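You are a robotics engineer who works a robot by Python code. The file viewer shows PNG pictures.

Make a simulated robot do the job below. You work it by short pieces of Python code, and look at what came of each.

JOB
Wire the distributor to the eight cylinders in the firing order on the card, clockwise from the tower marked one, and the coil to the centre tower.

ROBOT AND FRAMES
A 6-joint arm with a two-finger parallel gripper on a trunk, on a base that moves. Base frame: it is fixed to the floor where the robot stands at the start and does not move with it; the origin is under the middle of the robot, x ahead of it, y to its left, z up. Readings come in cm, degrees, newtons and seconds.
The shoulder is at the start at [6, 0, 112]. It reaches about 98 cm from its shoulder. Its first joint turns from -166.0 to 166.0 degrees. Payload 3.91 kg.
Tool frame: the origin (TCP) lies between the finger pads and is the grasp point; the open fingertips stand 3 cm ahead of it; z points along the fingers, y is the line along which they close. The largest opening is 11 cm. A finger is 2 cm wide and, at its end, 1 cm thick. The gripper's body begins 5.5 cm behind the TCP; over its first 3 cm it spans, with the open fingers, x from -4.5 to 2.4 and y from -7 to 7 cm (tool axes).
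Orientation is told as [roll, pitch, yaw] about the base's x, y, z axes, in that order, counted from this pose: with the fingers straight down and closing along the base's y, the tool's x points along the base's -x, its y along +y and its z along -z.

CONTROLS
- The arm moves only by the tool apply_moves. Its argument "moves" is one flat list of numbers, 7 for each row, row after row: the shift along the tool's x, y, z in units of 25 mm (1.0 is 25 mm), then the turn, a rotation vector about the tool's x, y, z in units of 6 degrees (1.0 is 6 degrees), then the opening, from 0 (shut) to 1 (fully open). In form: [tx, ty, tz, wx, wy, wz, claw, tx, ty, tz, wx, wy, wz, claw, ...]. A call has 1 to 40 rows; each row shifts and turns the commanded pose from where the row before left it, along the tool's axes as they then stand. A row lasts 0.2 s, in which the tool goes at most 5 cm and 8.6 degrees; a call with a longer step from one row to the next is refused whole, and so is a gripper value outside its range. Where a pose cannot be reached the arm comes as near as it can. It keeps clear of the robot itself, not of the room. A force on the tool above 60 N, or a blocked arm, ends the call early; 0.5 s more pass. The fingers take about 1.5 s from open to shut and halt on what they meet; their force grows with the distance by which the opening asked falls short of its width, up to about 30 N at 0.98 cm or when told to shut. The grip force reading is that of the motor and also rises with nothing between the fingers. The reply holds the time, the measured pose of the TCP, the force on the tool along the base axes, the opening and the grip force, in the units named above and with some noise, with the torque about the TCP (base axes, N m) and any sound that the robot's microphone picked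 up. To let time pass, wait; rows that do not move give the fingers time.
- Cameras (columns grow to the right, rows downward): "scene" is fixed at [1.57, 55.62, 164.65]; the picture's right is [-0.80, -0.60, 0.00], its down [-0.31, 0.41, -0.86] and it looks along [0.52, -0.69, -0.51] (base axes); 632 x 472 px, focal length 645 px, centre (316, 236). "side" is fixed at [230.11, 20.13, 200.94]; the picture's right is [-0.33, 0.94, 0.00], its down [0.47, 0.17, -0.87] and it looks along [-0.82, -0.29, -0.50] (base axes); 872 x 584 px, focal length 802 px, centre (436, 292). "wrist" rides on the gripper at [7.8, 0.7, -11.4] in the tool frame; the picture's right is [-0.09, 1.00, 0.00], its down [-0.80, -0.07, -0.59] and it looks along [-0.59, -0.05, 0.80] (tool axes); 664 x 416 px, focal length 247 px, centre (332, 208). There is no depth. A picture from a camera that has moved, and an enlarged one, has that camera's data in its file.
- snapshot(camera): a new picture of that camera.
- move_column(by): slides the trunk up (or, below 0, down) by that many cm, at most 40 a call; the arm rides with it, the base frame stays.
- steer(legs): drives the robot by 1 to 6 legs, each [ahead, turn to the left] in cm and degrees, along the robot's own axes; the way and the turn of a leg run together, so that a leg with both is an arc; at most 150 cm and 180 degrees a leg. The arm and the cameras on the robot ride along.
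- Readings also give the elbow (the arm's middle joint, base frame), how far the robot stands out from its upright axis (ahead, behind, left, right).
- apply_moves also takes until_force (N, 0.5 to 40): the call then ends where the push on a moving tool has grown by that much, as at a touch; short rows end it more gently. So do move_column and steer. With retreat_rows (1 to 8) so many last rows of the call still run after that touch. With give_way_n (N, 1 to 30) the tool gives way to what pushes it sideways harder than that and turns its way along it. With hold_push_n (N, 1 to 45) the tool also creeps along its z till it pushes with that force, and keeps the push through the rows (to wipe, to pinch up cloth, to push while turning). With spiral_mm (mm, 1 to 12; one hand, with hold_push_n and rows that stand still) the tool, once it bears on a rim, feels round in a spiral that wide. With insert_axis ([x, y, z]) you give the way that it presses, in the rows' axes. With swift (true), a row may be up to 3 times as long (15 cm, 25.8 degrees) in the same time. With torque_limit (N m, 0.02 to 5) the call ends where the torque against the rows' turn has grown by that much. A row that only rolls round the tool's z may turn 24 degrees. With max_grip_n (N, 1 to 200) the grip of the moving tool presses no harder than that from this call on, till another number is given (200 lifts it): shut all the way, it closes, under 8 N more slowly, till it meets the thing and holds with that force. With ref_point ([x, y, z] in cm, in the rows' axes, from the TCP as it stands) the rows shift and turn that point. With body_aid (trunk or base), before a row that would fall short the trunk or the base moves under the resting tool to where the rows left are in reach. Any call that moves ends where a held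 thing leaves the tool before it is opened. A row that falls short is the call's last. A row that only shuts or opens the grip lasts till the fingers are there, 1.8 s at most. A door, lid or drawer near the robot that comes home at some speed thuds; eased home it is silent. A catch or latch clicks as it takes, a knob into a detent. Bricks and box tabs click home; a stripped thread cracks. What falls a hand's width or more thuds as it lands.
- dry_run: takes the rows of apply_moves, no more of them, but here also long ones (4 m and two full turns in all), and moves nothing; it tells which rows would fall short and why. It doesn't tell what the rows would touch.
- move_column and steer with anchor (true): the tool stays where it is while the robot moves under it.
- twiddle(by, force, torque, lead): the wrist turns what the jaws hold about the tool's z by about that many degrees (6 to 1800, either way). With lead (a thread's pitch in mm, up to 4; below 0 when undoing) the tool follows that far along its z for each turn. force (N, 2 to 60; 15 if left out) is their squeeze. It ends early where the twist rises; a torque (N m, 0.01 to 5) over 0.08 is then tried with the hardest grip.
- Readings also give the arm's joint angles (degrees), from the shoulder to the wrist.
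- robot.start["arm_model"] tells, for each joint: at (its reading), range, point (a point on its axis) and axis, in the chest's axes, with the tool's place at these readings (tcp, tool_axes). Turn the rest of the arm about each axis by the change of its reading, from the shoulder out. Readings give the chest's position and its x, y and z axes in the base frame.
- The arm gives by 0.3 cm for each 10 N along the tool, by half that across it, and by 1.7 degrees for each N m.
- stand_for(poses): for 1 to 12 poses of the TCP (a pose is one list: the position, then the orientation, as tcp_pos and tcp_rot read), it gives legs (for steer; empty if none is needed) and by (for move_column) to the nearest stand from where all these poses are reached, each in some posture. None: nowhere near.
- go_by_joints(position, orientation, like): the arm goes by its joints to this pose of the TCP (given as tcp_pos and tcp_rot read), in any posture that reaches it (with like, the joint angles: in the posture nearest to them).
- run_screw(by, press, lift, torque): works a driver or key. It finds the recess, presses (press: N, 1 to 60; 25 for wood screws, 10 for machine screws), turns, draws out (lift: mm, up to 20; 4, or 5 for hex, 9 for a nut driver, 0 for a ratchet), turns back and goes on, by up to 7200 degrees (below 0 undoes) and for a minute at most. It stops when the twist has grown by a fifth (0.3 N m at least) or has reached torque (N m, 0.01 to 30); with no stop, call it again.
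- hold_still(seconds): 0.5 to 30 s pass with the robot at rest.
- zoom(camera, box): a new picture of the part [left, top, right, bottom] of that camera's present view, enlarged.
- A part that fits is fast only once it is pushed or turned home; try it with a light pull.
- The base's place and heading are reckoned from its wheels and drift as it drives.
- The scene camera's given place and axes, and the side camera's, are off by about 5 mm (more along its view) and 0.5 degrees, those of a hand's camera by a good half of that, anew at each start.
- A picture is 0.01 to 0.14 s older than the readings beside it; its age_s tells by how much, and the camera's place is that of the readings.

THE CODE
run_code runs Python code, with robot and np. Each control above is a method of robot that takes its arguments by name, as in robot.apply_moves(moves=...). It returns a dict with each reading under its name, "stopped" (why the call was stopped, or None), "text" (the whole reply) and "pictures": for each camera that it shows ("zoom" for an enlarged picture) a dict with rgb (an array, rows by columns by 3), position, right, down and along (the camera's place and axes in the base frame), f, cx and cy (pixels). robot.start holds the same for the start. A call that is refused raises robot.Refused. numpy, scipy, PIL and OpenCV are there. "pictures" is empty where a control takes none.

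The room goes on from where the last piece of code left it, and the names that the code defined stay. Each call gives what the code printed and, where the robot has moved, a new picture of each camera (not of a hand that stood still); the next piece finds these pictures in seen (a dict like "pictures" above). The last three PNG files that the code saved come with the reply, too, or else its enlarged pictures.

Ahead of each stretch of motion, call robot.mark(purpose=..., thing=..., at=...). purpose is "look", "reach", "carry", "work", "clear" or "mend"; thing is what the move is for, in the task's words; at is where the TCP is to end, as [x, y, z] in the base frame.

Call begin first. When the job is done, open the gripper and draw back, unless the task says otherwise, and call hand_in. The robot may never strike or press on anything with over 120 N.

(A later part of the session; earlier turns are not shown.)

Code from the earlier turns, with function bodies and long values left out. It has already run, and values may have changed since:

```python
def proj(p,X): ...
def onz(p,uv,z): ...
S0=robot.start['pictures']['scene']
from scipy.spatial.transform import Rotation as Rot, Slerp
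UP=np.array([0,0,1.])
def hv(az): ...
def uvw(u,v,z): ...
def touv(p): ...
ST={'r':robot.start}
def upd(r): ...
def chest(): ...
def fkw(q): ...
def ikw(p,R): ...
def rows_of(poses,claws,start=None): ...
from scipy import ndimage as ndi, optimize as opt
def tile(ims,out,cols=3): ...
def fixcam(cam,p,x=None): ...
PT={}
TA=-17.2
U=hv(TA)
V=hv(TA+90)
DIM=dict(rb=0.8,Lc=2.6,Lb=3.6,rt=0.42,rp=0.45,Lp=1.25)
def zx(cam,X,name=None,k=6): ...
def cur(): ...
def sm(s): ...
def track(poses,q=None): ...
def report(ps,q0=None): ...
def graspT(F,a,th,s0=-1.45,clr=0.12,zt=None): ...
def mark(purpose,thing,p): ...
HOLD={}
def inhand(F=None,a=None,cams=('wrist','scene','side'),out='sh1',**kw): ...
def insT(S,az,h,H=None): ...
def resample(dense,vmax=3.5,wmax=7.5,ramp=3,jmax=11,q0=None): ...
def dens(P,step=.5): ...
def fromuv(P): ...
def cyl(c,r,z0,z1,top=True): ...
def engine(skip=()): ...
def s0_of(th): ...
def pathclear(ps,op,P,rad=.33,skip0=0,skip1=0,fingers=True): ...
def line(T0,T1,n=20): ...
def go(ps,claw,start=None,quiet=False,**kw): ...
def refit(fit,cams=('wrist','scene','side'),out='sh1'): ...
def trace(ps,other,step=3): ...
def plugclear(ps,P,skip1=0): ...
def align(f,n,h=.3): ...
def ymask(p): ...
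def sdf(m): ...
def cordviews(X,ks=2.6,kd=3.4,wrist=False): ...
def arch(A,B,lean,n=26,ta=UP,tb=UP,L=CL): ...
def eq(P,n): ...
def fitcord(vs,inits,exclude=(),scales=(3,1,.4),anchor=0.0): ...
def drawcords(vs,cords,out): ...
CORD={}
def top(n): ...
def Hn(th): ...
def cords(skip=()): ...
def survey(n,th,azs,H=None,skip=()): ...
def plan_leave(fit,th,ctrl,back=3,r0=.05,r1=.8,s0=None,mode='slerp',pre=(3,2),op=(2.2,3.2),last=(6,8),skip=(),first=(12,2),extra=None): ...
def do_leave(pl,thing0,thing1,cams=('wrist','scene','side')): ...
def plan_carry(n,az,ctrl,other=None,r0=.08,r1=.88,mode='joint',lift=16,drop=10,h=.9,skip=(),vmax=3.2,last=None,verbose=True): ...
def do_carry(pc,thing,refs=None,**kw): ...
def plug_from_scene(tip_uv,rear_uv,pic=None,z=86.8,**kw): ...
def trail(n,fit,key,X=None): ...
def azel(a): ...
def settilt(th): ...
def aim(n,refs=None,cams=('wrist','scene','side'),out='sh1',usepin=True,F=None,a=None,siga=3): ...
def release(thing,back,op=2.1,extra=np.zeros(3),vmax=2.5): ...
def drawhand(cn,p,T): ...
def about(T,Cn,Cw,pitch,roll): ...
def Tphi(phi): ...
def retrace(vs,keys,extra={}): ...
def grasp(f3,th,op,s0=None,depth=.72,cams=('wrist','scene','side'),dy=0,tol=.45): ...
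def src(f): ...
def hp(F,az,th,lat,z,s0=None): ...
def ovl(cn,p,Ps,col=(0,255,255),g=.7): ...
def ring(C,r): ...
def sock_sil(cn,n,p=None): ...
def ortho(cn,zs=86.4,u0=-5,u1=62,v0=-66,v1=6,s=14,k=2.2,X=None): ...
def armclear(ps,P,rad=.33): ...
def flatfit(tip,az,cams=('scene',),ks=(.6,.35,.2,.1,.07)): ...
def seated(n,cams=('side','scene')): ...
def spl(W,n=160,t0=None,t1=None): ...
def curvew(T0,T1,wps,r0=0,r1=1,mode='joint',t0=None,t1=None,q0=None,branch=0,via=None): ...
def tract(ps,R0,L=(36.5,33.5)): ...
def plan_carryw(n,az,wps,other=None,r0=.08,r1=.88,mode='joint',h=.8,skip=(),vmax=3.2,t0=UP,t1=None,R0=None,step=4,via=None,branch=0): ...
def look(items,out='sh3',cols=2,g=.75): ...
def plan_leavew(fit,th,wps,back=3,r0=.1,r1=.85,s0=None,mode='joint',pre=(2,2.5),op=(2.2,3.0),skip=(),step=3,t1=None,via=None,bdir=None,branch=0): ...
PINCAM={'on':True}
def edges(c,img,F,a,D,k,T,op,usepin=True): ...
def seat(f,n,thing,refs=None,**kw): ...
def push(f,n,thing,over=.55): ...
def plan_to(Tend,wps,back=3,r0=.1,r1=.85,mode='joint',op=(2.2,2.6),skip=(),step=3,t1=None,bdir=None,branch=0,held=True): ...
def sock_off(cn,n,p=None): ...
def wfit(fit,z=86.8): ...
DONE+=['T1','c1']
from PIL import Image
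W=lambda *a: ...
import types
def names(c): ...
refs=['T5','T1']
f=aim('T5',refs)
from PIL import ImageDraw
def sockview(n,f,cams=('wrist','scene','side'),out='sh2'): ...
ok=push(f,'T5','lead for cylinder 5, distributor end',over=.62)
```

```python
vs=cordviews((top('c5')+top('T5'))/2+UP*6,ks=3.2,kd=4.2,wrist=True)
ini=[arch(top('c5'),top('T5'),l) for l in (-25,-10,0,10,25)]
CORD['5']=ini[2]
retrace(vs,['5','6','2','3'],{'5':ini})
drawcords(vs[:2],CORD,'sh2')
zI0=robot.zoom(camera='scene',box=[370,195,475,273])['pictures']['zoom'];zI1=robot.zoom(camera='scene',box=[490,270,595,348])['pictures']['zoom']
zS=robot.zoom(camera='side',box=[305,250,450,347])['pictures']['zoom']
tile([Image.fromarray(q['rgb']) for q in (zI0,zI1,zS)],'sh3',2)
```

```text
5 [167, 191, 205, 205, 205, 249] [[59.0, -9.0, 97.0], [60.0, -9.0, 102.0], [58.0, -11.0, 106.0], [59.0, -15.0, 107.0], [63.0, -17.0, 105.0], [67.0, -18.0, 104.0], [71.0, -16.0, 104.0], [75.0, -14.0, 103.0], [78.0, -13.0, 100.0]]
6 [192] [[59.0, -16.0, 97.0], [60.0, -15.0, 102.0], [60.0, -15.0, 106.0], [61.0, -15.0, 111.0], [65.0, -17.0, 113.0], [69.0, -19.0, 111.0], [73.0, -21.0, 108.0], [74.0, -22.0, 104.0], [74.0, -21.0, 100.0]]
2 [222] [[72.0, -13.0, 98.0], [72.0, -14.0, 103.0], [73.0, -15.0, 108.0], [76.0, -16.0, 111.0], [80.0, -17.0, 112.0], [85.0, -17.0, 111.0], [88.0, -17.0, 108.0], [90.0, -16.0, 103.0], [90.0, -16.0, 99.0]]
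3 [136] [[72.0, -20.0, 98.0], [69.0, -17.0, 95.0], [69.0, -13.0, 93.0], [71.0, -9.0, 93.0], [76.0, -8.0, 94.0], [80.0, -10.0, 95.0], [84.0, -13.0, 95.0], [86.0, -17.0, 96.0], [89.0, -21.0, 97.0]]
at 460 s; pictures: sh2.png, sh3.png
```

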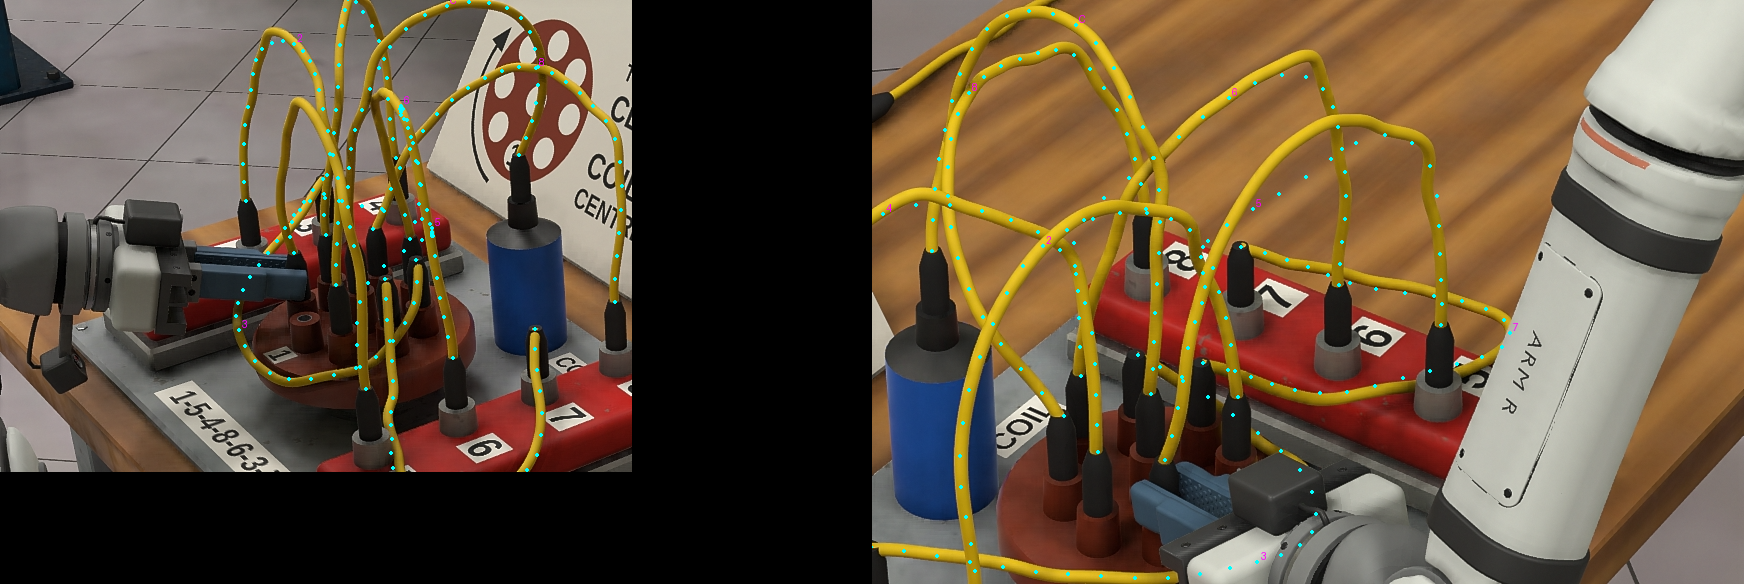

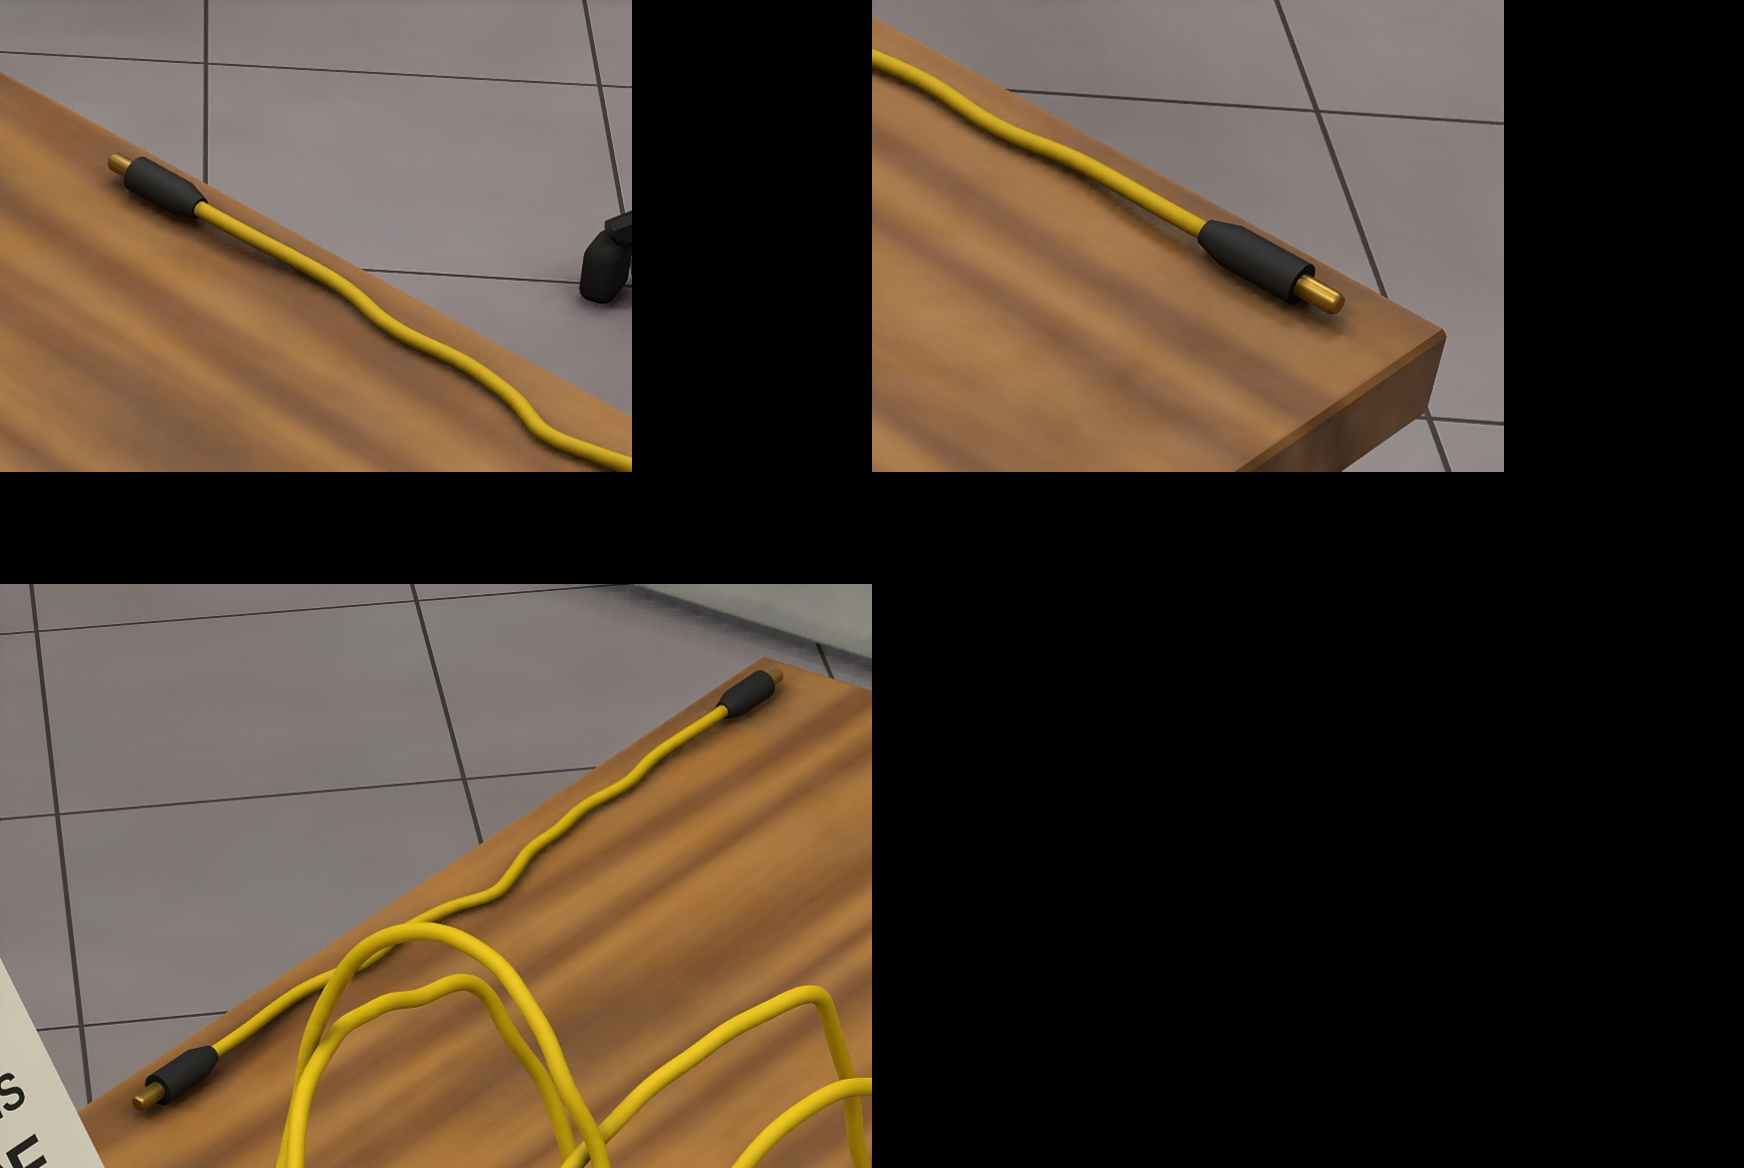

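```python
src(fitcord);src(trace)
cs,cd=fixcam('scene',vs[0][1]),fixcam('side',vs[1][1])
sp=eq(np.array([(367,388),(363,300),(355,240),(345,190),(325,130),(310,106),(298,99),(290,115),(285,150),(282,210),(293,245)],float)@np.array([[1,0,0],[0,1,0]]),200)[:,:2]
dp=eq(np.array([(568,322),(566,240),(558,150),(540,132),(505,125),(473,120),(440,132),(408,160),(370,215),(345,270),(320,345),(296,460)],float)@np.array([[1,0,0],[0,1,0]]),200)[:,:2]
def rayd(c,q): d=c['along']*c['f']+c['right']*(q[0]-c['cx'])+c['down']*(q[1]-c['cy']);return d/np.linalg.norm(d)
def tri2(c1,q1,c2,q2):
    a,b=rayd(c1,q1),rayd(c2,q2);t=np.linalg.lstsq(np.c_[a,-b],c2['position']-c1['position'],rcond=None)[0];p,q=c1['position']+a*t[0],c2['position']+b*t[1];return (p+q)/2,np.linalg.norm(p-q)
Dm=np.array([[tri2(cs,a,cd,b)[1] for b in dp[::2]] for a in sp[::2]]);n=100
A=np.full((n+1,n+1),1e9);A[0,0]=0
for i in range(n):
    for j in range(n): A[i+1,j+1]=Dm[i,j]+.05+min(A[i,j],A[i,j+1],A[i+1,j])
i=j=n;Pp=[]
while i>0 and j>0:
    Pp.append(tri2(cs,sp[::2][i-1],cd,dp[::2][j-1])[0]);k=np.argmin([A[i-1,j-1],A[i-1,j],A[i,j-1]]);i,j=(i-1,j-1) if k==0 else (i-1,j) if k==1 else (i,j-1)
CORD['5']=eq(ndi.gaussian_filter1d(np.array(Pp[::-1]),2,axis=0,mode='nearest'),26);print(touv(CORD['5']).round(1).tolist())
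fI0=plug_from_scene((112,159),(201,207),pic=zI0,cams=('scene','side'));ims=fI0['ims']
fI1=plug_from_scene((1340-872,303),(1202-872,232),pic=zI1,cams=('scene','side'));tile(ims+fI1['ims'],'sh1',4)
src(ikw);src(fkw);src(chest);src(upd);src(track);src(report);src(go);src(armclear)
print({k:v for k,v in ST['r'].items() if k not in('pictures','text')})
```

```text
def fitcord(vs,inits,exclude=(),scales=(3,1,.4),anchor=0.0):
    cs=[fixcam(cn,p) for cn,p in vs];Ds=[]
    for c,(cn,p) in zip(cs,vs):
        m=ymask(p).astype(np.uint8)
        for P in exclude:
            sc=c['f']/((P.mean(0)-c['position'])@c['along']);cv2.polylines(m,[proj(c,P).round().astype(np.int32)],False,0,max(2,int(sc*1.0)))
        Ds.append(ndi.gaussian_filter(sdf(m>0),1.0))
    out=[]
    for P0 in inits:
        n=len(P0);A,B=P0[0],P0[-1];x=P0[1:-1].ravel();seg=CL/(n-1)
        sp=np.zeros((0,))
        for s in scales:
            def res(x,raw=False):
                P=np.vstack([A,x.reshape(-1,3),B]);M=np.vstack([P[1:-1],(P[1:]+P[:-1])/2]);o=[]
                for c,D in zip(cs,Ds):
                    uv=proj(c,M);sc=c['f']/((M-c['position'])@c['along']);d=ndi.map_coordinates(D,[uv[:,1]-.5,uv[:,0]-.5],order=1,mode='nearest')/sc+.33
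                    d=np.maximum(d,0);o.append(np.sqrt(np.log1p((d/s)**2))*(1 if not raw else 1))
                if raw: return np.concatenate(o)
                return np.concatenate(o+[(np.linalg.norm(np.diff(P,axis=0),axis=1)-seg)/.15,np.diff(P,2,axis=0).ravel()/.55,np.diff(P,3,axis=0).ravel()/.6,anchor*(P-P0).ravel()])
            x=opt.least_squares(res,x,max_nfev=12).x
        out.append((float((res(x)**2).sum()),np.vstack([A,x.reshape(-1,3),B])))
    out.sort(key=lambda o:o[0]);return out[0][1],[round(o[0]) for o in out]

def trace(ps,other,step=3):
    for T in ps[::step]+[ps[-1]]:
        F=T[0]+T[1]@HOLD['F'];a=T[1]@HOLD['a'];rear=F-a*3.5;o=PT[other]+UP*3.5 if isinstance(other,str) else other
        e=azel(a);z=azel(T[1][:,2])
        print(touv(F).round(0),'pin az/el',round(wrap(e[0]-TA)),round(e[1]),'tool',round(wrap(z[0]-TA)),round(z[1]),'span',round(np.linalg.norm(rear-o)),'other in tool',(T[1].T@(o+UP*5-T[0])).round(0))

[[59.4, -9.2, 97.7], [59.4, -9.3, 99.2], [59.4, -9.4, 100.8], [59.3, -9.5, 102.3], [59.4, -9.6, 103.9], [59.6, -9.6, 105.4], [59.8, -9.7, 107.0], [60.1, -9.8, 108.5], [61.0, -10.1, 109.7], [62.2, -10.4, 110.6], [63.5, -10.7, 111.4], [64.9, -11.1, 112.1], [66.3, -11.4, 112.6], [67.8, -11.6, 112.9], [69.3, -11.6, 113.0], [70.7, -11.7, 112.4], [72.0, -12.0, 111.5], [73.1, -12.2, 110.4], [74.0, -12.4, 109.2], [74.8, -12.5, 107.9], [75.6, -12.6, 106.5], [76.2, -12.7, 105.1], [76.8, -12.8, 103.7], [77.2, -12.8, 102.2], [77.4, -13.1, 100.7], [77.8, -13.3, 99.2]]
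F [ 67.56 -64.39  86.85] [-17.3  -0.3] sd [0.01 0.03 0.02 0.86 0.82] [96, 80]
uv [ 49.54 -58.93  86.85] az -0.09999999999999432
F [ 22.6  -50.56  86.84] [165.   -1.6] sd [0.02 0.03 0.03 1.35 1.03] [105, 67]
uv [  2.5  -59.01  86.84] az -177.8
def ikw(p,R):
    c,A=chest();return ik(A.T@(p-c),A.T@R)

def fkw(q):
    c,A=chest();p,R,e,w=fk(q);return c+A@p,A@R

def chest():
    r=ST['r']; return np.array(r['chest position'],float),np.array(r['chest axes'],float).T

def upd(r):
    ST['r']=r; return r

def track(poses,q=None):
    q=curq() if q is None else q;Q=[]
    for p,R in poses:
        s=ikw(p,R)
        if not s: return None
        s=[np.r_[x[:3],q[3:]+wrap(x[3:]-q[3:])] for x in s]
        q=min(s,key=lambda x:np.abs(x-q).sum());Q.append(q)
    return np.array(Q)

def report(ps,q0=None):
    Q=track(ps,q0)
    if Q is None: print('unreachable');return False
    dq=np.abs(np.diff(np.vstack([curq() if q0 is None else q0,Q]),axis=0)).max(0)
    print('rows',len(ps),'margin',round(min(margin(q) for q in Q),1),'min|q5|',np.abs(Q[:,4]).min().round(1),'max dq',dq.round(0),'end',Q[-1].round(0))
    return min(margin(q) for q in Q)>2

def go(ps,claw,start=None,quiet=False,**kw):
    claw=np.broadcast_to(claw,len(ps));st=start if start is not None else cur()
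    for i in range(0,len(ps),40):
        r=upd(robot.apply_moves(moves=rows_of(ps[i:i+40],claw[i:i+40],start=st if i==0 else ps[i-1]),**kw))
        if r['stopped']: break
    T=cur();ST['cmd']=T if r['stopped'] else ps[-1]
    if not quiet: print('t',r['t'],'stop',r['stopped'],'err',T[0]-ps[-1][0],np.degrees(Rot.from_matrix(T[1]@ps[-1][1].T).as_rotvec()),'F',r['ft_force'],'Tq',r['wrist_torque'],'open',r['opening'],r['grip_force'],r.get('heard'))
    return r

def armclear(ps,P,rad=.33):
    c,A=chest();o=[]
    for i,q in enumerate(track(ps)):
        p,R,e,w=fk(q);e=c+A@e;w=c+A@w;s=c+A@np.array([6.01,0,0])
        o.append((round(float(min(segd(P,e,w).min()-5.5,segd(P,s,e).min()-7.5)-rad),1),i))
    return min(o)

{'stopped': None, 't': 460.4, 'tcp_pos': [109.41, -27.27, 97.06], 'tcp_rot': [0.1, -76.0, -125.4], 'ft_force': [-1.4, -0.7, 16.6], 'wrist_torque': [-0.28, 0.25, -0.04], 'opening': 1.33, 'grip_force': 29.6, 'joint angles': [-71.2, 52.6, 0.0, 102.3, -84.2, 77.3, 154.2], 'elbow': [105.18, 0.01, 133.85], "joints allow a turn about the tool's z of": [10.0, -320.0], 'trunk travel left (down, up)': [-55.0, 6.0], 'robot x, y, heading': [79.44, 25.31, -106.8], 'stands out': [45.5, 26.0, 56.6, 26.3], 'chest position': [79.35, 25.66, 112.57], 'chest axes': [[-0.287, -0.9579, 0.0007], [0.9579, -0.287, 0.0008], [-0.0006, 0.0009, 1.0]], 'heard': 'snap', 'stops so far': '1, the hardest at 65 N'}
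at 460 s; pictures: sh1.png
```

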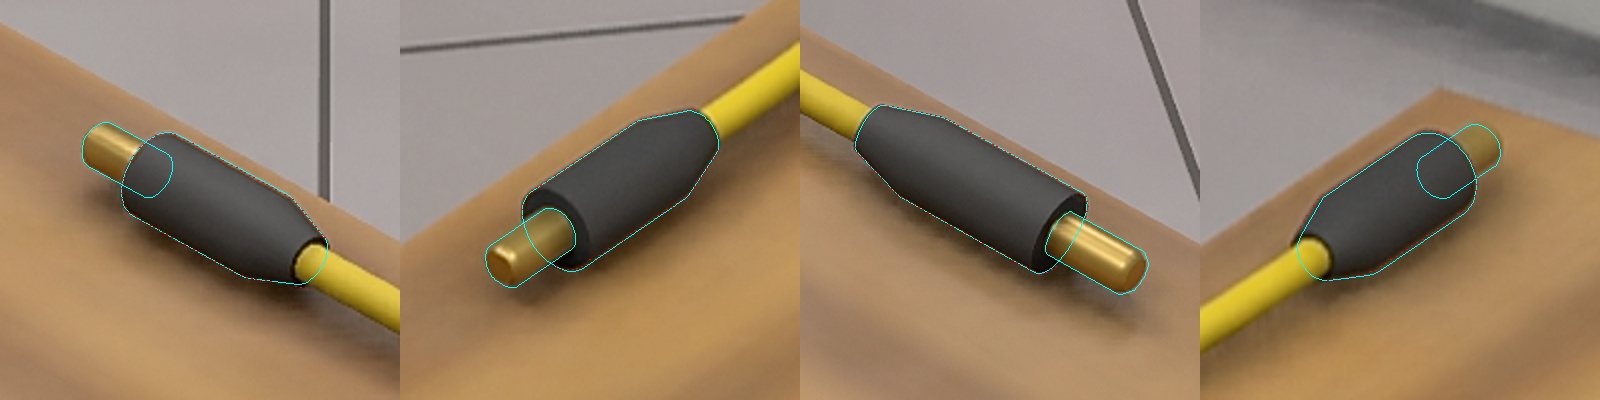

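```python
import contextlib
@contextlib.contextmanager
def fwd(d):
    r0=ST['r'];r=dict(r0);h=hv(r0['robot x, y, heading'][2]);r['chest position']=list(np.array(r0['chest position'])+h*d);ST['r']=r
    try: yield
    finally: ST['r']=r0
def leanT(T,c,a,phi):
    Rr=Rot.from_rotvec(a*np.radians(phi)).as_matrix();return (c+Rr@(T[0]-c),Rr@T[1])
aI=hv(TA-0.1)
for th in (25,35,45):
  for d in (6,8,9.5):
    o=[]
    for phi in (0,-4,-8):
        Tg=leanT(graspT(fI0['F'],aI,th,s0_of(th)),fI0['F'],aI,phi)
        with fwd(d): s=ikw(*Tg)
        o.append(s[0].round(0).tolist() if s else None)
    print(th,d,o,touv(Tg[0]-Tg[1][:,2]*20.5).round(1))
for th in (25,30,35,40,45,50): survey('T1',th,(-85,-90,-95,-100,-105,-112))
print(touv(CORD['7'])[::2].round(0).tolist());print(touv(np.array(ST['r']['chest position'])))
```

```text
25 6 [None, [-3.0, 79.0, 31.0, 27.0, 67.0, 82.0], [-3.0, 74.0, 41.0, 29.0, 59.0, 78.0]] [ 38.4 -56.  107.7]
25 8 [[-3.0, 77.0, 35.0, 27.0, 69.0, 83.0], [-3.0, 73.0, 44.0, 28.0, 61.0, 79.0], [-3.0, 70.0, 51.0, 31.0, 54.0, 75.0]] [ 38.4 -56.  107.7]
25 9.5 [[-3.0, 73.0, 44.0, 28.0, 65.0, 81.0], [-3.0, 69.0, 51.0, 30.0, 58.0, 77.0], [-3.0, 67.0, 57.0, 32.0, 52.0, 73.0]] [ 38.4 -56.  107.7]
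35 6 [None, [0.0, 81.0, 29.0, 38.0, 70.0, 76.0], [0.0, 76.0, 39.0, 40.0, 63.0, 70.0]] [ 34.9 -56.2 105.8]
35 8 [[0.0, 78.0, 35.0, 37.0, 71.0, 77.0], [0.0, 75.0, 43.0, 39.0, 64.0, 71.0], [0.0, 72.0, 49.0, 42.0, 59.0, 66.0]] [ 34.9 -56.2 105.8]
35 9.5 [[0.0, 74.0, 44.0, 38.0, 67.0, 74.0], [0.0, 71.0, 50.0, 41.0, 61.0, 68.0], [0.0, 69.0, 56.0, 44.0, 56.0, 63.0]] [ 34.9 -56.2 105.8]
45 6 [None, [2.0, 85.0, 24.0, 47.0, 75.0, 72.0], [2.0, 80.0, 35.0, 50.0, 68.0, 64.0]] [ 31.9 -56.6 103.3]
45 8 [[2.0, 81.0, 33.0, 47.0, 75.0, 72.0], [2.0, 78.0, 40.0, 49.0, 69.0, 65.0], [2.0, 75.0, 46.0, 52.0, 65.0, 59.0]] [ 31.9 -56.6 103.3]
45 9.5 [[2.0, 77.0, 42.0, 48.0, 71.0, 68.0], [2.0, 74.0, 48.0, 51.0, 66.0, 62.0], [2.0, 72.0, 53.0, 53.0, 62.0, 56.0]] [ 31.9 -56.6 103.3]
T1 25 -85 eng (0.6, 'fing') noF (7.4, 'body') cord (1.4, 'fing') [ -67.   40.  125. -110.   59.  165.]
T1 25 -90 eng (0.6, 'fing') noF (7.4, 'body') cord (1.5, 'fing') [ -68.   41.  122. -103.   60.  162.]
T1 25 -95 eng (0.6, 'fing') noF (7.4, 'body') cord (1.5, 'fing') [-69.  42. 119. -96.  61. 159.]
T1 25 -100 eng (0.5, 'fing') noF (7.2, 'body') cord (1.6, 'fing') [-70.  43. 116. -90.  63. 157.]
T1 25 -105 eng (0.5, 'fing') noF (6.9, 'body') cord (1.7, 'fing') [-70.  44. 112. -84.  65. 154.]
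T1 25 -112 eng (0.4, 'fing') noF (6.5, 'body') cord (1.7, 'fing') [-70.  46. 107. -76.  69. 152.]
T1 30 -85 eng (0.6, 'fing') noF (7.2, 'body') cord (1.5, 'fing') [ -66.   38.  125. -107.   53.  161.]
T1 30 -90 eng (0.7, 'fing') noF (7.5, 'body') cord (1.5, 'fing') [ -67.   39.  122. -100.   55.  158.]
T1 30 -95 eng (0.6, 'fing') noF (7.3, 'body') cord (1.6, 'fing') [-68.  40. 119. -93.  56. 155.]
T1 30 -100 eng (0.5, 'fing') noF (7.0, 'body') cord (1.7, 'fing') [-69.  41. 116. -87.  58. 153.]
T1 30 -105 eng (0.5, 'fing') noF (6.7, 'body') cord (1.8, 'fing') [-69.  42. 113. -81.  61. 151.]
T1 30 -112 eng (0.4, 'fing') noF (6.3, 'body') cord (1.5, 'fing') [-69.  44. 108. -74.  64. 149.]
T1 35 -85 eng (0.6, 'fing') noF (7.0, 'body') cord (1.5, 'fing') [ -65.   36.  124. -104.   47.  156.]
T1 35 -90 eng (0.7, 'fing') noF (7.2, 'body') cord (1.6, 'fing') [-66.  37. 122. -97.  49. 153.]
T1 35 -95 eng (0.6, 'fing') noF (7.0, 'body') cord (1.7, 'fing') [-67.  38. 119. -90.  51. 151.]
T1 35 -100 eng (0.5, 'fing') noF (6.8, 'body') cord (1.7, 'fing') [-67.  39. 116. -84.  54. 149.]
T1 35 -105 eng (0.5, 'fing') noF (6.5, 'body') cord (1.7, 'fing') [-68.  40. 113. -78.  56. 147.]
T1 35 -112 eng (0.5, 'fing') noF (6.2, 'body') cord (1.3, 'fing') [-68.  42. 108. -71.  60. 145.]
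T1 40 -85 eng (0.6, 'fing') noF (6.7, 'body') cord (1.5, 'fing') [ -64.   34.  123. -100.   42.  150.]
T1 40 -90 eng (0.6, 'fing') noF (7.0, 'body') cord (1.6, 'fing') [-65.  35. 121. -92.  44. 148.]
T1 40 -95 eng (0.5, 'fing') noF (6.8, 'body') cord (1.7, 'fing') [-65.  36. 118. -86.  47. 145.]
T1 40 -100 eng (0.5, 'fing') noF (6.5, 'body') cord (1.8, 'fing') [-66.  37. 115. -80.  49. 144.]
T1 40 -105 eng (0.5, 'fing') noF (6.3, 'body') cord (1.5, 'fing') [-66.  38. 112. -74.  52. 142.]
T1 40 -112 eng (0.5, 'fing') noF (6.0, 'body') cord (1.2, 'fing') [-66.  40. 108. -67.  56. 141.]
T1 45 -85 eng (0.6, 'fing') noF (6.5, 'body') cord (1.5, 'fing') [-62.  32. 122. -94.  37. 143.]
T1 45 -90 eng (0.6, 'fing') noF (6.7, 'body') cord (1.6, 'fing') [-63.  33. 120. -87.  39. 141.]
T1 45 -95 eng (0.5, 'fing') noF (6.5, 'body') cord (1.8, 'fing') [-64.  35. 117. -80.  42. 139.]
T1 45 -100 eng (0.5, 'fing') noF (6.3, 'body') cord (1.6, 'fing') [-64.  36. 115. -75.  45. 138.]
T1 45 -105 eng (0.5, 'fing') noF (6.1, 'body') cord (1.3, 'fing') [-65.  37. 112. -69.  48. 137.]
T1 45 -112 eng (0.5, 'fing') noF (5.8, 'body') cord (1.0, 'fing') [-65.  39. 108. -63.  52. 136.]
T1 50 -85 eng (0.5, 'fing') noF (6.2, 'body') cord (1.5, 'fing') [-61.  31. 121. -85.  32. 133.]
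T1 50 -90 eng (0.5, 'fing') noF (6.4, 'body') cord (1.6, 'fing') [-61.  32. 119. -79.  35. 132.]
T1 50 -95 eng (0.5, 'fing') noF (6.2, 'body') cord (1.6, 'fing') [-62.  33. 116. -74.  38. 131.]
T1 50 -100 eng (0.4, 'fing') noF (6.0, 'body') cord (1.4, 'fing') [-63.  35. 114. -69.  41. 131.]
T1 50 -105 eng (0.5, 'fing') noF (5.8, 'body') cord (1.2, 'fing') [-63.  36. 112. -64.  45. 131.]
T1 50 -112 eng (0.5, 'fing') noF (5.6, 'body') cord (0.9, 'fing') [-63.  37. 108. -58.  49. 131.]
[[70.0, -17.0, 98.0], [68.0, -15.0, 97.0], [66.0, -14.0, 95.0], [63.0, -13.0, 94.0], [60.0, -11.0, 94.0], [57.0, -9.0, 93.0], [54.0, -8.0, 93.0], [52.0, -10.0, 93.0], [51.0, -13.0, 92.0], [52.0, -16.0, 92.0], [54.0, -18.0, 93.0], [56.0, -20.0, 95.0], [58.0, -21.0, 97.0]]
[ 34.17  30.58 112.57]
at 460 s; pictures: none, as the robot has not moved
```

```python
thI=30;DF=9.0;hd=hv(ST['r']['robot x, y, heading'][2])
fI0['a']=aI.copy();fI0['F'][2]=86.82
TgI=graspT(fI0['F'],aI,thI,s0_of(thI));TpreI=(TgI[0]-TgI[1][:,2]*2+UP*2.5,TgI[1])
P1=(TpreI[0]-hd*DF,TpreI[1])
pl=plan_to(P1,[uvw(74,-1,105),uvw(58,0,110),uvw(45,-11,109),uvw(43,-32,101)],back=4,r0=.1,r1=.85,op=(2.2,2.8),step=2,t1=hd*.9-UP*.35)
with fwd(DF): print(ikw(*TpreI)[0].round(0),ikw(*TgI)[0].round(0))
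```

```text
rows 32 margin 18.3 min|q5| 56.3 max dq [ 7.  6. 10.  7.  3.  6.] end [-1. 71. 43. 32. 69. 79.]
cords ((2.4, 'fing'), 2) engine ((4.5, 'fing'), 2) arm (9.6, 14) (13.1, 0)
[ 79. -10.  97.] cam [84.  3. 92.] tool -108 -15 [-72.  52. 102. -83.  77. 153.] (1.0, 'fing') (0.4, 'fing')
[80. -6. 99.] cam [85.  7. 94.] tool -108 -15 [-77.  50. 103. -78.  79. 153.] (2.4, 'fing') (4.5, 'fing')
[ 76.  -2. 103.] cam [81. 11. 98.] tool -108 -15 [-80.  41. 113. -75.  80. 154.] (6.8, 'fing') (8.1, 'fing')
[ 71.   0. 107.] cam [ 78.  13. 103.] tool -119 -19 [-80.  33. 118. -64.  82. 150.] (8.9, 'fing') (11.2, 'fing')
[ 64.   1. 109.] cam [ 74.  12. 107.] tool -132 -26 [-76.  26. 122. -52.  83. 145.] (7.6, 'fing') (11.7, 'fing')
[ 59.   0. 110.] cam [ 71.   9. 110.] tool -147 -34 [-68.  19. 125. -43.  81. 140.] (6.4, 'fing') (10.7, 'fing')
[ 54.  -2. 110.] cam [ 67.   4. 112.] tool -162 -42 [-56.  15. 126. -36.  77. 132.] (4.6, 'body') (11.3, 'fing')
[ 49.  -6. 110.] cam [ 63.  -2. 115.] tool -178 -51 [-43.  13. 124. -29.  73. 121.] (4.1, 'body') (12.8, 'fing')
[ 46. -10. 109.] cam [ 59.  -9. 117.] tool 162 -61 [-29.  15. 120. -21.  69. 109.] (4.4, 'cam') (14.6, 'body')
[ 43. -15. 108.] cam [ 55. -16. 118.] tool 134 -70 [-17.  19. 113. -10.  66.  98.] (7.2, 'cam') (16.0, 'fing')
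[ 42. -20. 106.] cam [ 51. -23. 118.] tool 88 -75 [ -8.  25. 106.   3.  64.  87.] (12.4, 'cam') (15.2, 'fing')
[ 42. -27. 103.] cam [ 48. -29. 117.] tool 38 -72 [-3. 33. 98. 17. 61. 78.] (13.6, 'fing') (13.4, 'fing')
[ 43. -33. 101.] cam [ 46. -35. 115.] tool 10 -65 [ 0. 40. 91. 30. 57. 70.] (14.0, 'fing') (11.4, 'fing')
[ 44. -39.  98.] cam [ 46. -40. 113.] tool 0 -60 [ 1. 49. 80. 37. 57. 68.] (15.0, 'fing') (10.4, 'fing')
[ 46. -46.  95.] cam [ 47. -46. 110.] tool 0 -60 [-0. 60. 61. 34. 63. 74.] (17.8, 'body') (13.8, 'fing')
[ 46. -49.  94.] cam [ 47. -50. 109.] tool 0 -60 [-1. 69. 46. 33. 68. 78.] (20.1, 'body') (17.1, 'fing')
[ 46. -50.  93.] cam [ 47. -51. 108.] tool 0 -60 [-1. 71. 43. 32. 69. 79.] (20.5, 'body') (17.5, 'body')
[-1. 71. 43. 32. 69. 79.] [-1. 74. 41. 33. 67. 78.]
at 460 s; pictures: none, as the robot has not moved
```

```python
mark('clear','lead for cylinder 5, distributor end',pl['Tb'][0])
go([pl['Trel'],pl['Trel']],[0,pl['ops'][0]/11],start=pl['Tc'])
mark('reach','lead for cylinder 1, distributor end',TgI[0])
r=go(pl['ps'],pl['ops']/11,start=pl['Trel'])
if not r['stopped']:
    Tbefore=cur();pose0=ST['r']['robot x, y, heading']
    r=upd(robot.steer(legs=[[DF,0]]));print(r['text']);ST['cmd']=cur()
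    f3=refit(fI0)
```

```text
t 461.2 stop None err [ 0.08  0.11 -0.19] [-0.19  0.37 -0.11] F [0.2, 0.8, 0.0] Tq [-0.03, 0.0, -0.03] open 2.18 0.0 None
t 468.0 stop None err [0.15 0.14 0.29] [-0.16  0.22  0.13] F [-0.6, -0.2, -0.4] Tq [-0.01, 0.02, 0.01] open 2.79 0.0 None
t: 469.5
tcp_pos: [64.17, -63.25, 93.54]
tcp_rot: [0.3, 29.8, 162.9]
ft_force: [0.6, -0.8, -0.1]
wrist_torque: [0.02, 0.0, -0.02]
opening: 2.79
grip_force: 0.1
joint angles: [-0.5, 69.6, 0.0, 44.2, 32.2, 68.7, 78.3]
elbow: [64.16, -26.0, 122.9]
trunk travel left (down, up): [-55.0, 6.0]
robot x, y, heading: [76.92, 17.0, -106.8]
stands out: [86.0, 26.0, 26.3, 26.3]
chest position: [76.92, 16.89, 112.55]
chest axes: [[-0.2867, -0.958, -0.0007], [0.958, -0.2867, 0.0], [-0.0002, -0.0007, 1.0]]
stops so far: 1, the hardest at 65 N
moved [0.2  0.1  0.15] F [ 67.76 -64.3   86.97] [-17.1  -0.9] [120, 73, 80] [0.01 0.01 0.02 0.18 0.49]
at 470 s; pictures: scene, wrist, side, sh1.png, wz.png
```

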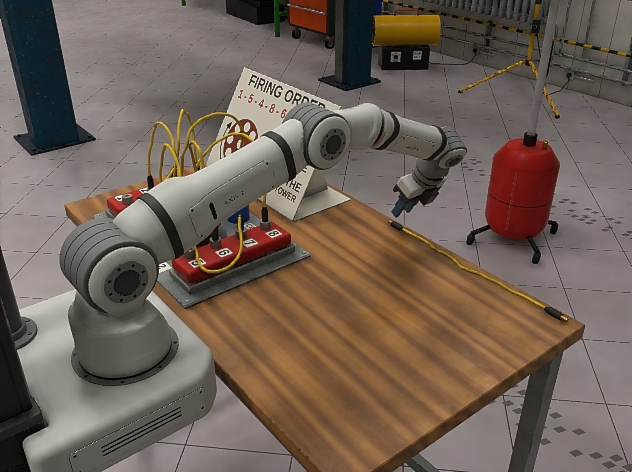

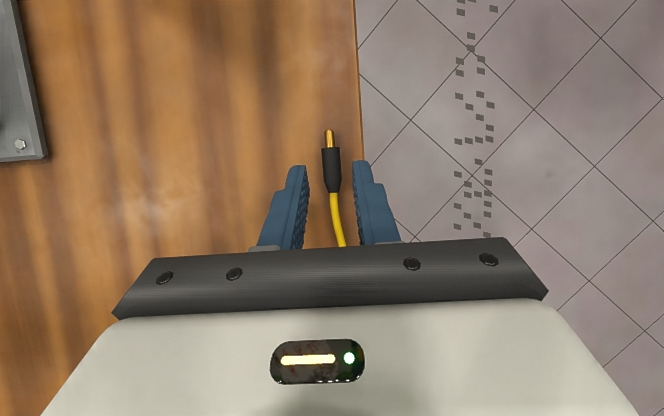

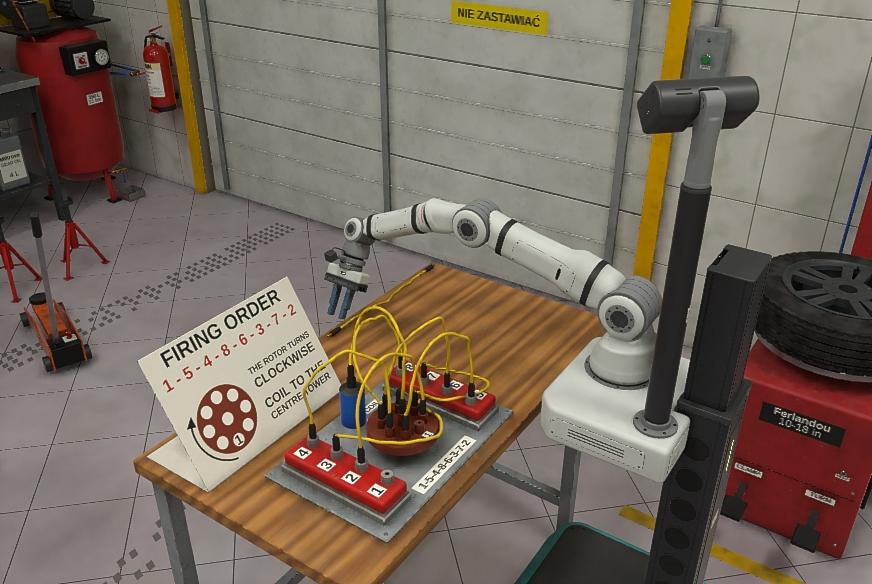

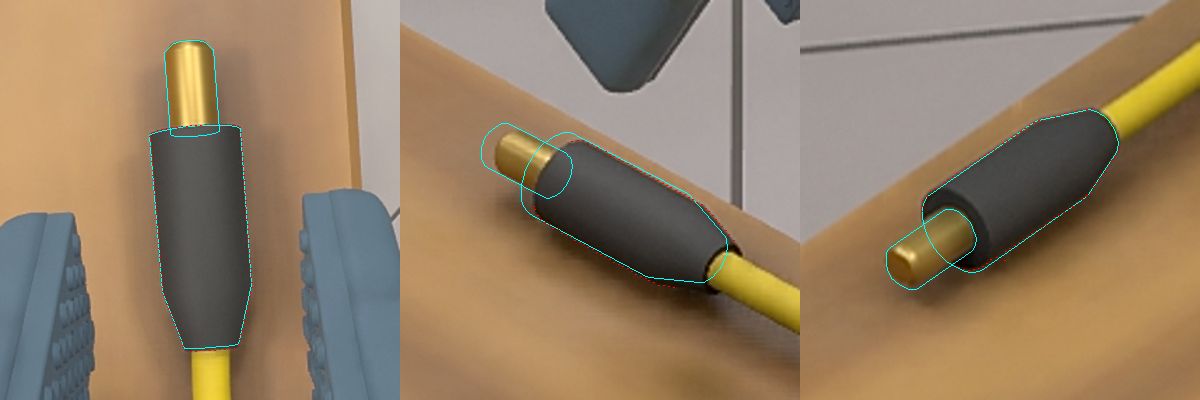

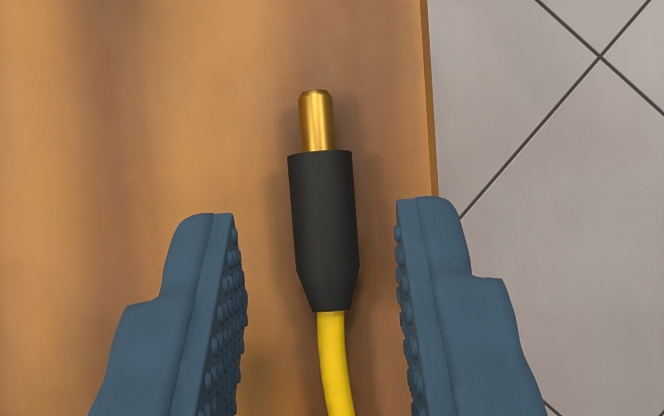

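```python
g=wfit(f3,z=86.9)
f3['F']=np.r_[((f3['F']+g['F'])/2)[:2]-hv(TA)[:2]*.05,86.87]
Tq=graspT(f3['F'],f3['a'],thI,s0_of(thI))
print(robot.dry_run(moves=rows_of([Tq],[.25],start=cur()))['text'],ikw(*Tq)[0].round(0))
fg=grasp(f3,thI,2.8,depth=.68)
print(HOLD)
```

```text
wfit [-0.03  0.01 -0.07] [-16.8  -5.9] [120]
every row is in reach [-1. 74. 43. 33. 67. 77.]
t 471.8 stop None err [-0.02  0.12 -0.08] [-0.16  0.25 -0.24] F [0.7, -0.1, 0.9] Tq [0.04, -0.02, 0.02] open 2.79 0.9 None
open 1.32 30.0 [0.4, -0.1, 0.8]
in hand F [1.21 0.01 3.28] tilt 33.4 yaw -0.5 sd [0.01 0.01 0.03 0.29 0.95] [75, 9, 26]
moved [-0.03  0.08  0.11] [-16.8  -3.6]
{'F': array([1.21, 0.01, 3.28]), 'a': array([ 0.83, -0.01,  0.55])}
at 473 s; pictures: scene, wrist, side, sh1.png
```

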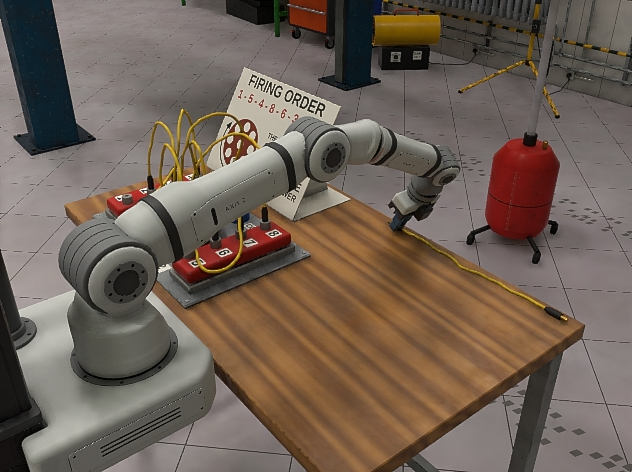

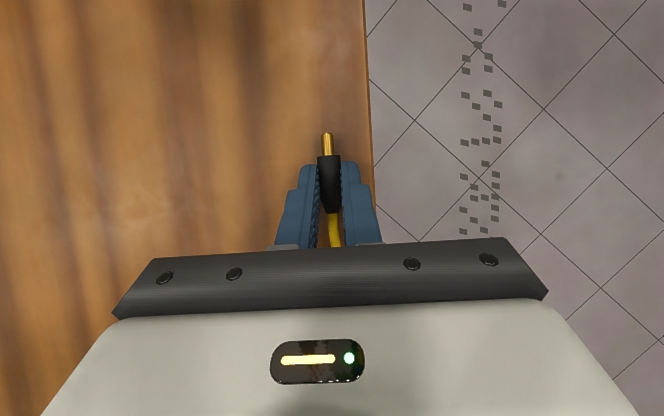

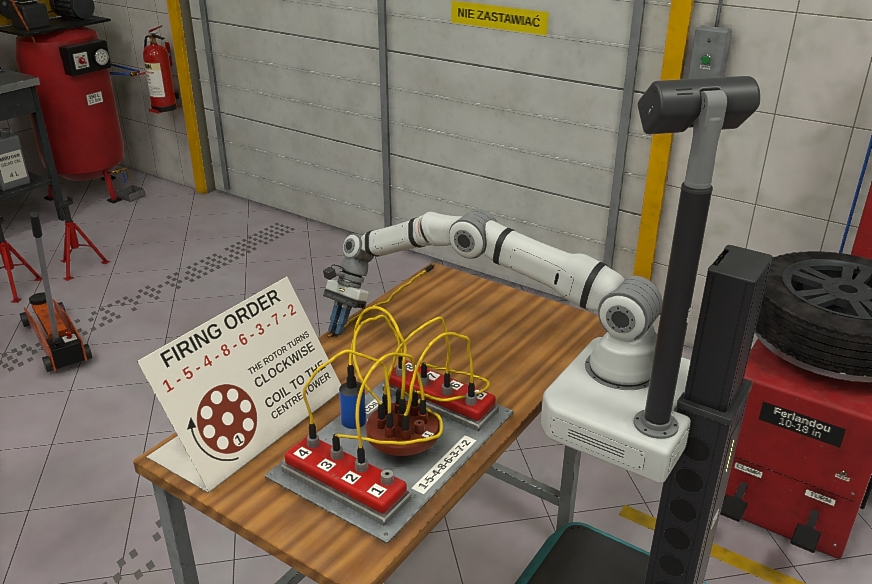

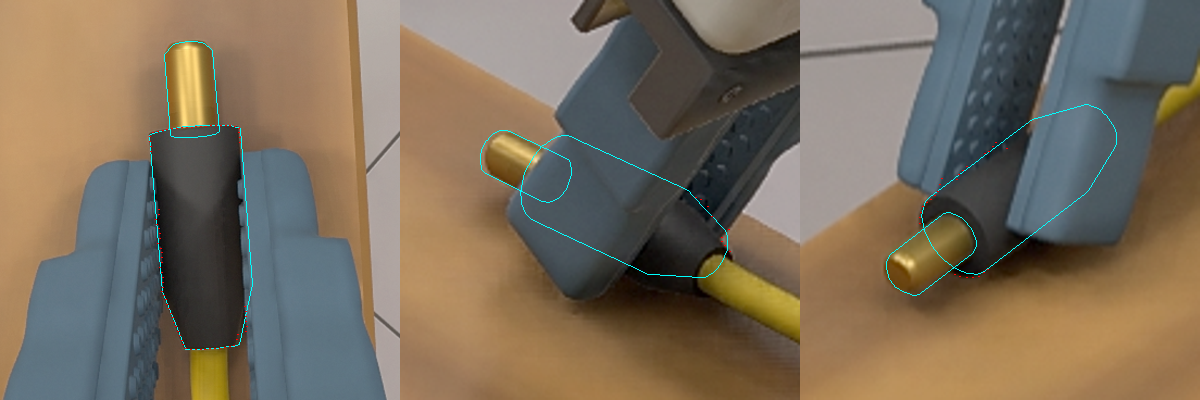

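```python
settilt(30)
c=fixcam('scene',S0);print('card',touv(onz(c,(350,199),86)).round(0),touv(onz(c,(295,220),86)).round(0))
T0=cur();T1=(T0[0]+U*1.5+V*9+UP*6.5,Rot.from_rotvec(UP*np.radians(12)).as_matrix()@T0[1])
ps=resample(curvew(T0,T1,[T0[0]+U*1.6+V*2.5+UP*4],.2,1,'slerp',UP+U*.3,V+UP*.2));report(ps)
print(pathclear(ps,1.4,engine(),0),armclear(ps,cords()))
mark('carry','lead for cylinder 1, distributor end',insT(PT['T1'],TA-95,0)[0])
r=go(ps,0)
if not r['stopped']:
    r=upd(robot.steer(legs=[[-DF,0]]));print(r['text']);ST['cmd']=cur()
```

```text
card [ 67. -60.  86.] [ 67. -42.  86.]
rows 7 margin 42.2 min|q5| 63.2 max dq [1. 4. 6. 0. 1. 4.] end [-3. 55. 70. 33. 63. 64.]
((17.0, 'fing'), 6) (18.8, 0)
t 474.4 stop None err [-0.15  0.11  0.04] [ 0.18 -0.04  0.34] F [-0.6, 0.0, -0.3] Tq [-0.02, 0.01, 0.01] open 1.4 30.2 None
t: 476.1
tcp_pos: [71.67, -46.81, 95.57]
tcp_rot: [0.1, 29.7, 175.0]
ft_force: [-0.2, 0.6, 0.3]
wrist_torque: [0.01, -0.04, 0.01]
opening: 1.4
grip_force: 30.2
joint angles: [-2.8, 55.8, 0.0, 69.8, 33.2, 63.6, 63.7]
elbow: [69.4, -14.75, 131.93]
trunk travel left (down, up): [-55.0, 6.0]
robot x, y, heading: [79.42, 25.43, -106.9]
stands out: [78.7, 26.0, 26.3, 26.3]
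chest position: [79.44, 25.38, 112.43]
chest axes: [[-0.288, -0.9576, 0.0], [0.9576, -0.288, 0.0], [0.0, -0.0001, 1.0]]
stops so far: 1, the hardest at 65 N
at 476 s; pictures: scene, wrist, side
```

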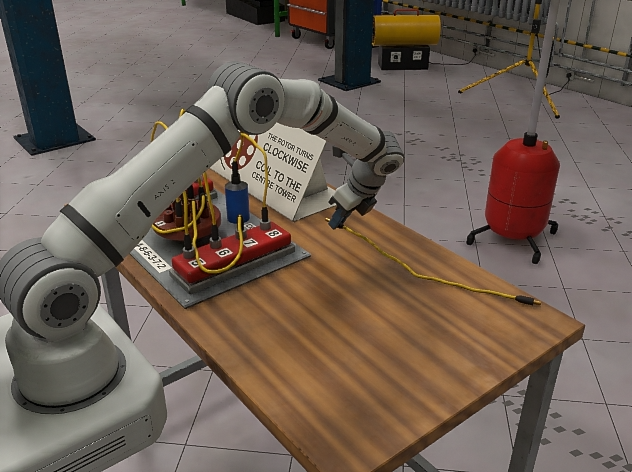

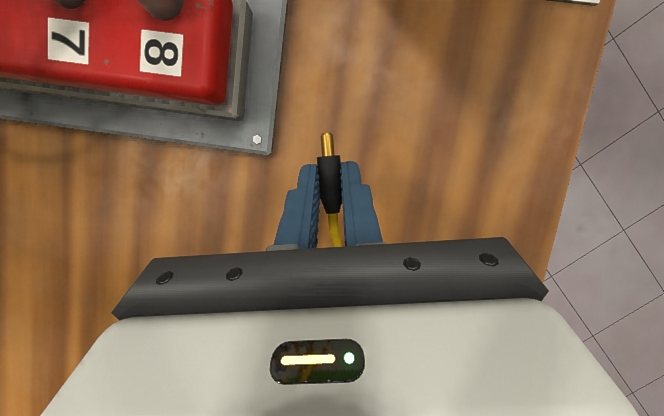

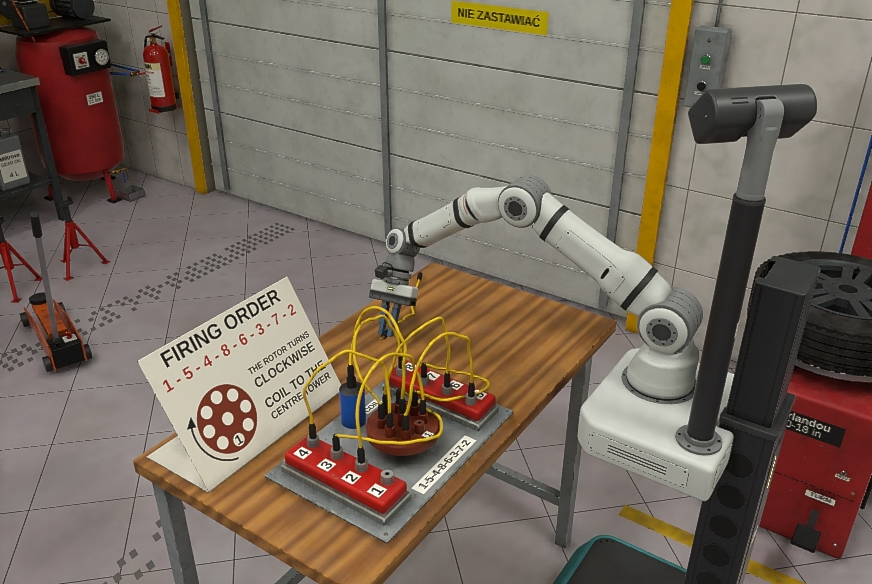

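```python
g=inhand(siga=2)
cs=fixcam('scene',S0);R0=onz(cs,(517,298),86.8);print('tail rear',touv(R0))
pc=plan_carryw('T1',-96,[uvw(44,-26,100),uvw(43.5,-10,102),uvw(51,2,104),uvw(66,3,106),uvw(75,-3,105)],r0=.0,r1=.8,step=2,R0=R0,t0=V-U*.35+UP*.3,t1=-UP*.8+hv(TA-96)*.6)
```

```text
in hand F [ 1.24 -0.03  3.29] tilt 27.4 yaw -0.5 sd [0.01 0.01 0.02 0.26 0.52] [58, 31, 46]
tail rear [ 11.79 -57.47  86.8 ]
rows 29 margin 1.4 min|q5| 51.9 max dq [9. 4. 6. 8. 2. 9.] end [-68.  37. 119. -90.  57. 152.]
cords ((0.9, 'fing'), 27) engine ((1.0, 'fing'), 28) plug-eng (2.8, 26) plug-cords (2.0, 28) arm (6.6, 11) (16.4, 12)
seated: eng (0.5, 'fing') cords (1.5, 'fing') [-68.  40. 119. -92.  57. 155.]
[ 50. -40.  94.] pin 13,-1 tool 14,-61 q [-3. 55. 72. 32. 64. 64.] c (13.4, 'cam') trail [ 15. -56.]
[ 49. -35.  95.] pin 15,-5 tool 24,-65 q [-3. 49. 80. 27. 63. 65.] c (11.8, 'cam') trail [ 16. -55.]
[ 47. -29.  96.] pin 21,-14 tool 48,-71 q [-5. 41. 90. 16. 63. 70.] c (9.9, 'cam') trail [ 18. -53.]
[ 45. -23.  97.] pin 29,-24 tool 92,-75 q [ -9.  34. 101.   3.  60.  77.] c (9.8, 'cam') trail [ 21. -50.]
[ 43. -17.  98.] pin 39,-36 tool 140,-72 q [-16.  27. 113. -12.  56.  87.] c (5.0, 'cam') trail [ 24. -46.]
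[ 43. -11.  98.] pin 50,-47 tool 172,-64 q [-25.  20. 126. -28.  53. 102.] c (2.5, 'cam') trail [ 27. -40.]
[44. -6. 99.] pin 63,-58 tool -166,-55 q [-38.  15. 137. -41.  52. 119.] c (4.4, 'body') trail [ 30. -35.]
[ 46.  -1. 100.] pin 78,-68 tool -147,-47 q [-54.  12. 144. -50.  55. 135.] c (7.2, 'body') trail [ 33. -29.]
[ 51.   2. 101.] pin 93,-77 tool -130,-40 q [-71.  13. 146. -55.  60. 146.] c (10.7, 'body') trail [ 36. -23.]
[ 58.   2. 102.] pin 108,-83 tool -115,-35 q [-80.  16. 143. -62.  63. 151.] c (9.9, 'fing') trail [ 40. -19.]
[ 64.   1. 103.] pin 122,-88 tool -103,-32 q [-83.  19. 138. -71.  64. 152.] c (10.4, 'fing') trail [ 43. -16.]
[ 71.  -1. 103.] pin -72,-90 tool -96,-30 q [-81.  23. 131. -78.  62. 150.] c (10.6, 'fing') trail [ 47. -13.]
[ 75.  -5. 102.] pin -72,-90 tool -96,-30 q [-76.  29. 123. -80.  61. 147.] c (6.0, 'fing') trail [ 48. -13.]
[ 75. -10.  99.] pin -72,-90 tool -96,-30 q [-70.  34. 120. -87.  58. 149.] c (1.4, 'fing') trail [ 48. -13.]
[ 75. -12.  97.] pin -72,-90 tool -96,-30 q [-68.  37. 119. -90.  57. 152.] c (1.1, 'fing') trail [ 48. -13.]
[ 75. -12.  97.] pin -72,-90 tool -96,-30 q [-68.  37. 119. -90.  57. 152.] c (1.1, 'fing') trail [ 48. -13.]
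at 476 s; pictures: sh1.png
```

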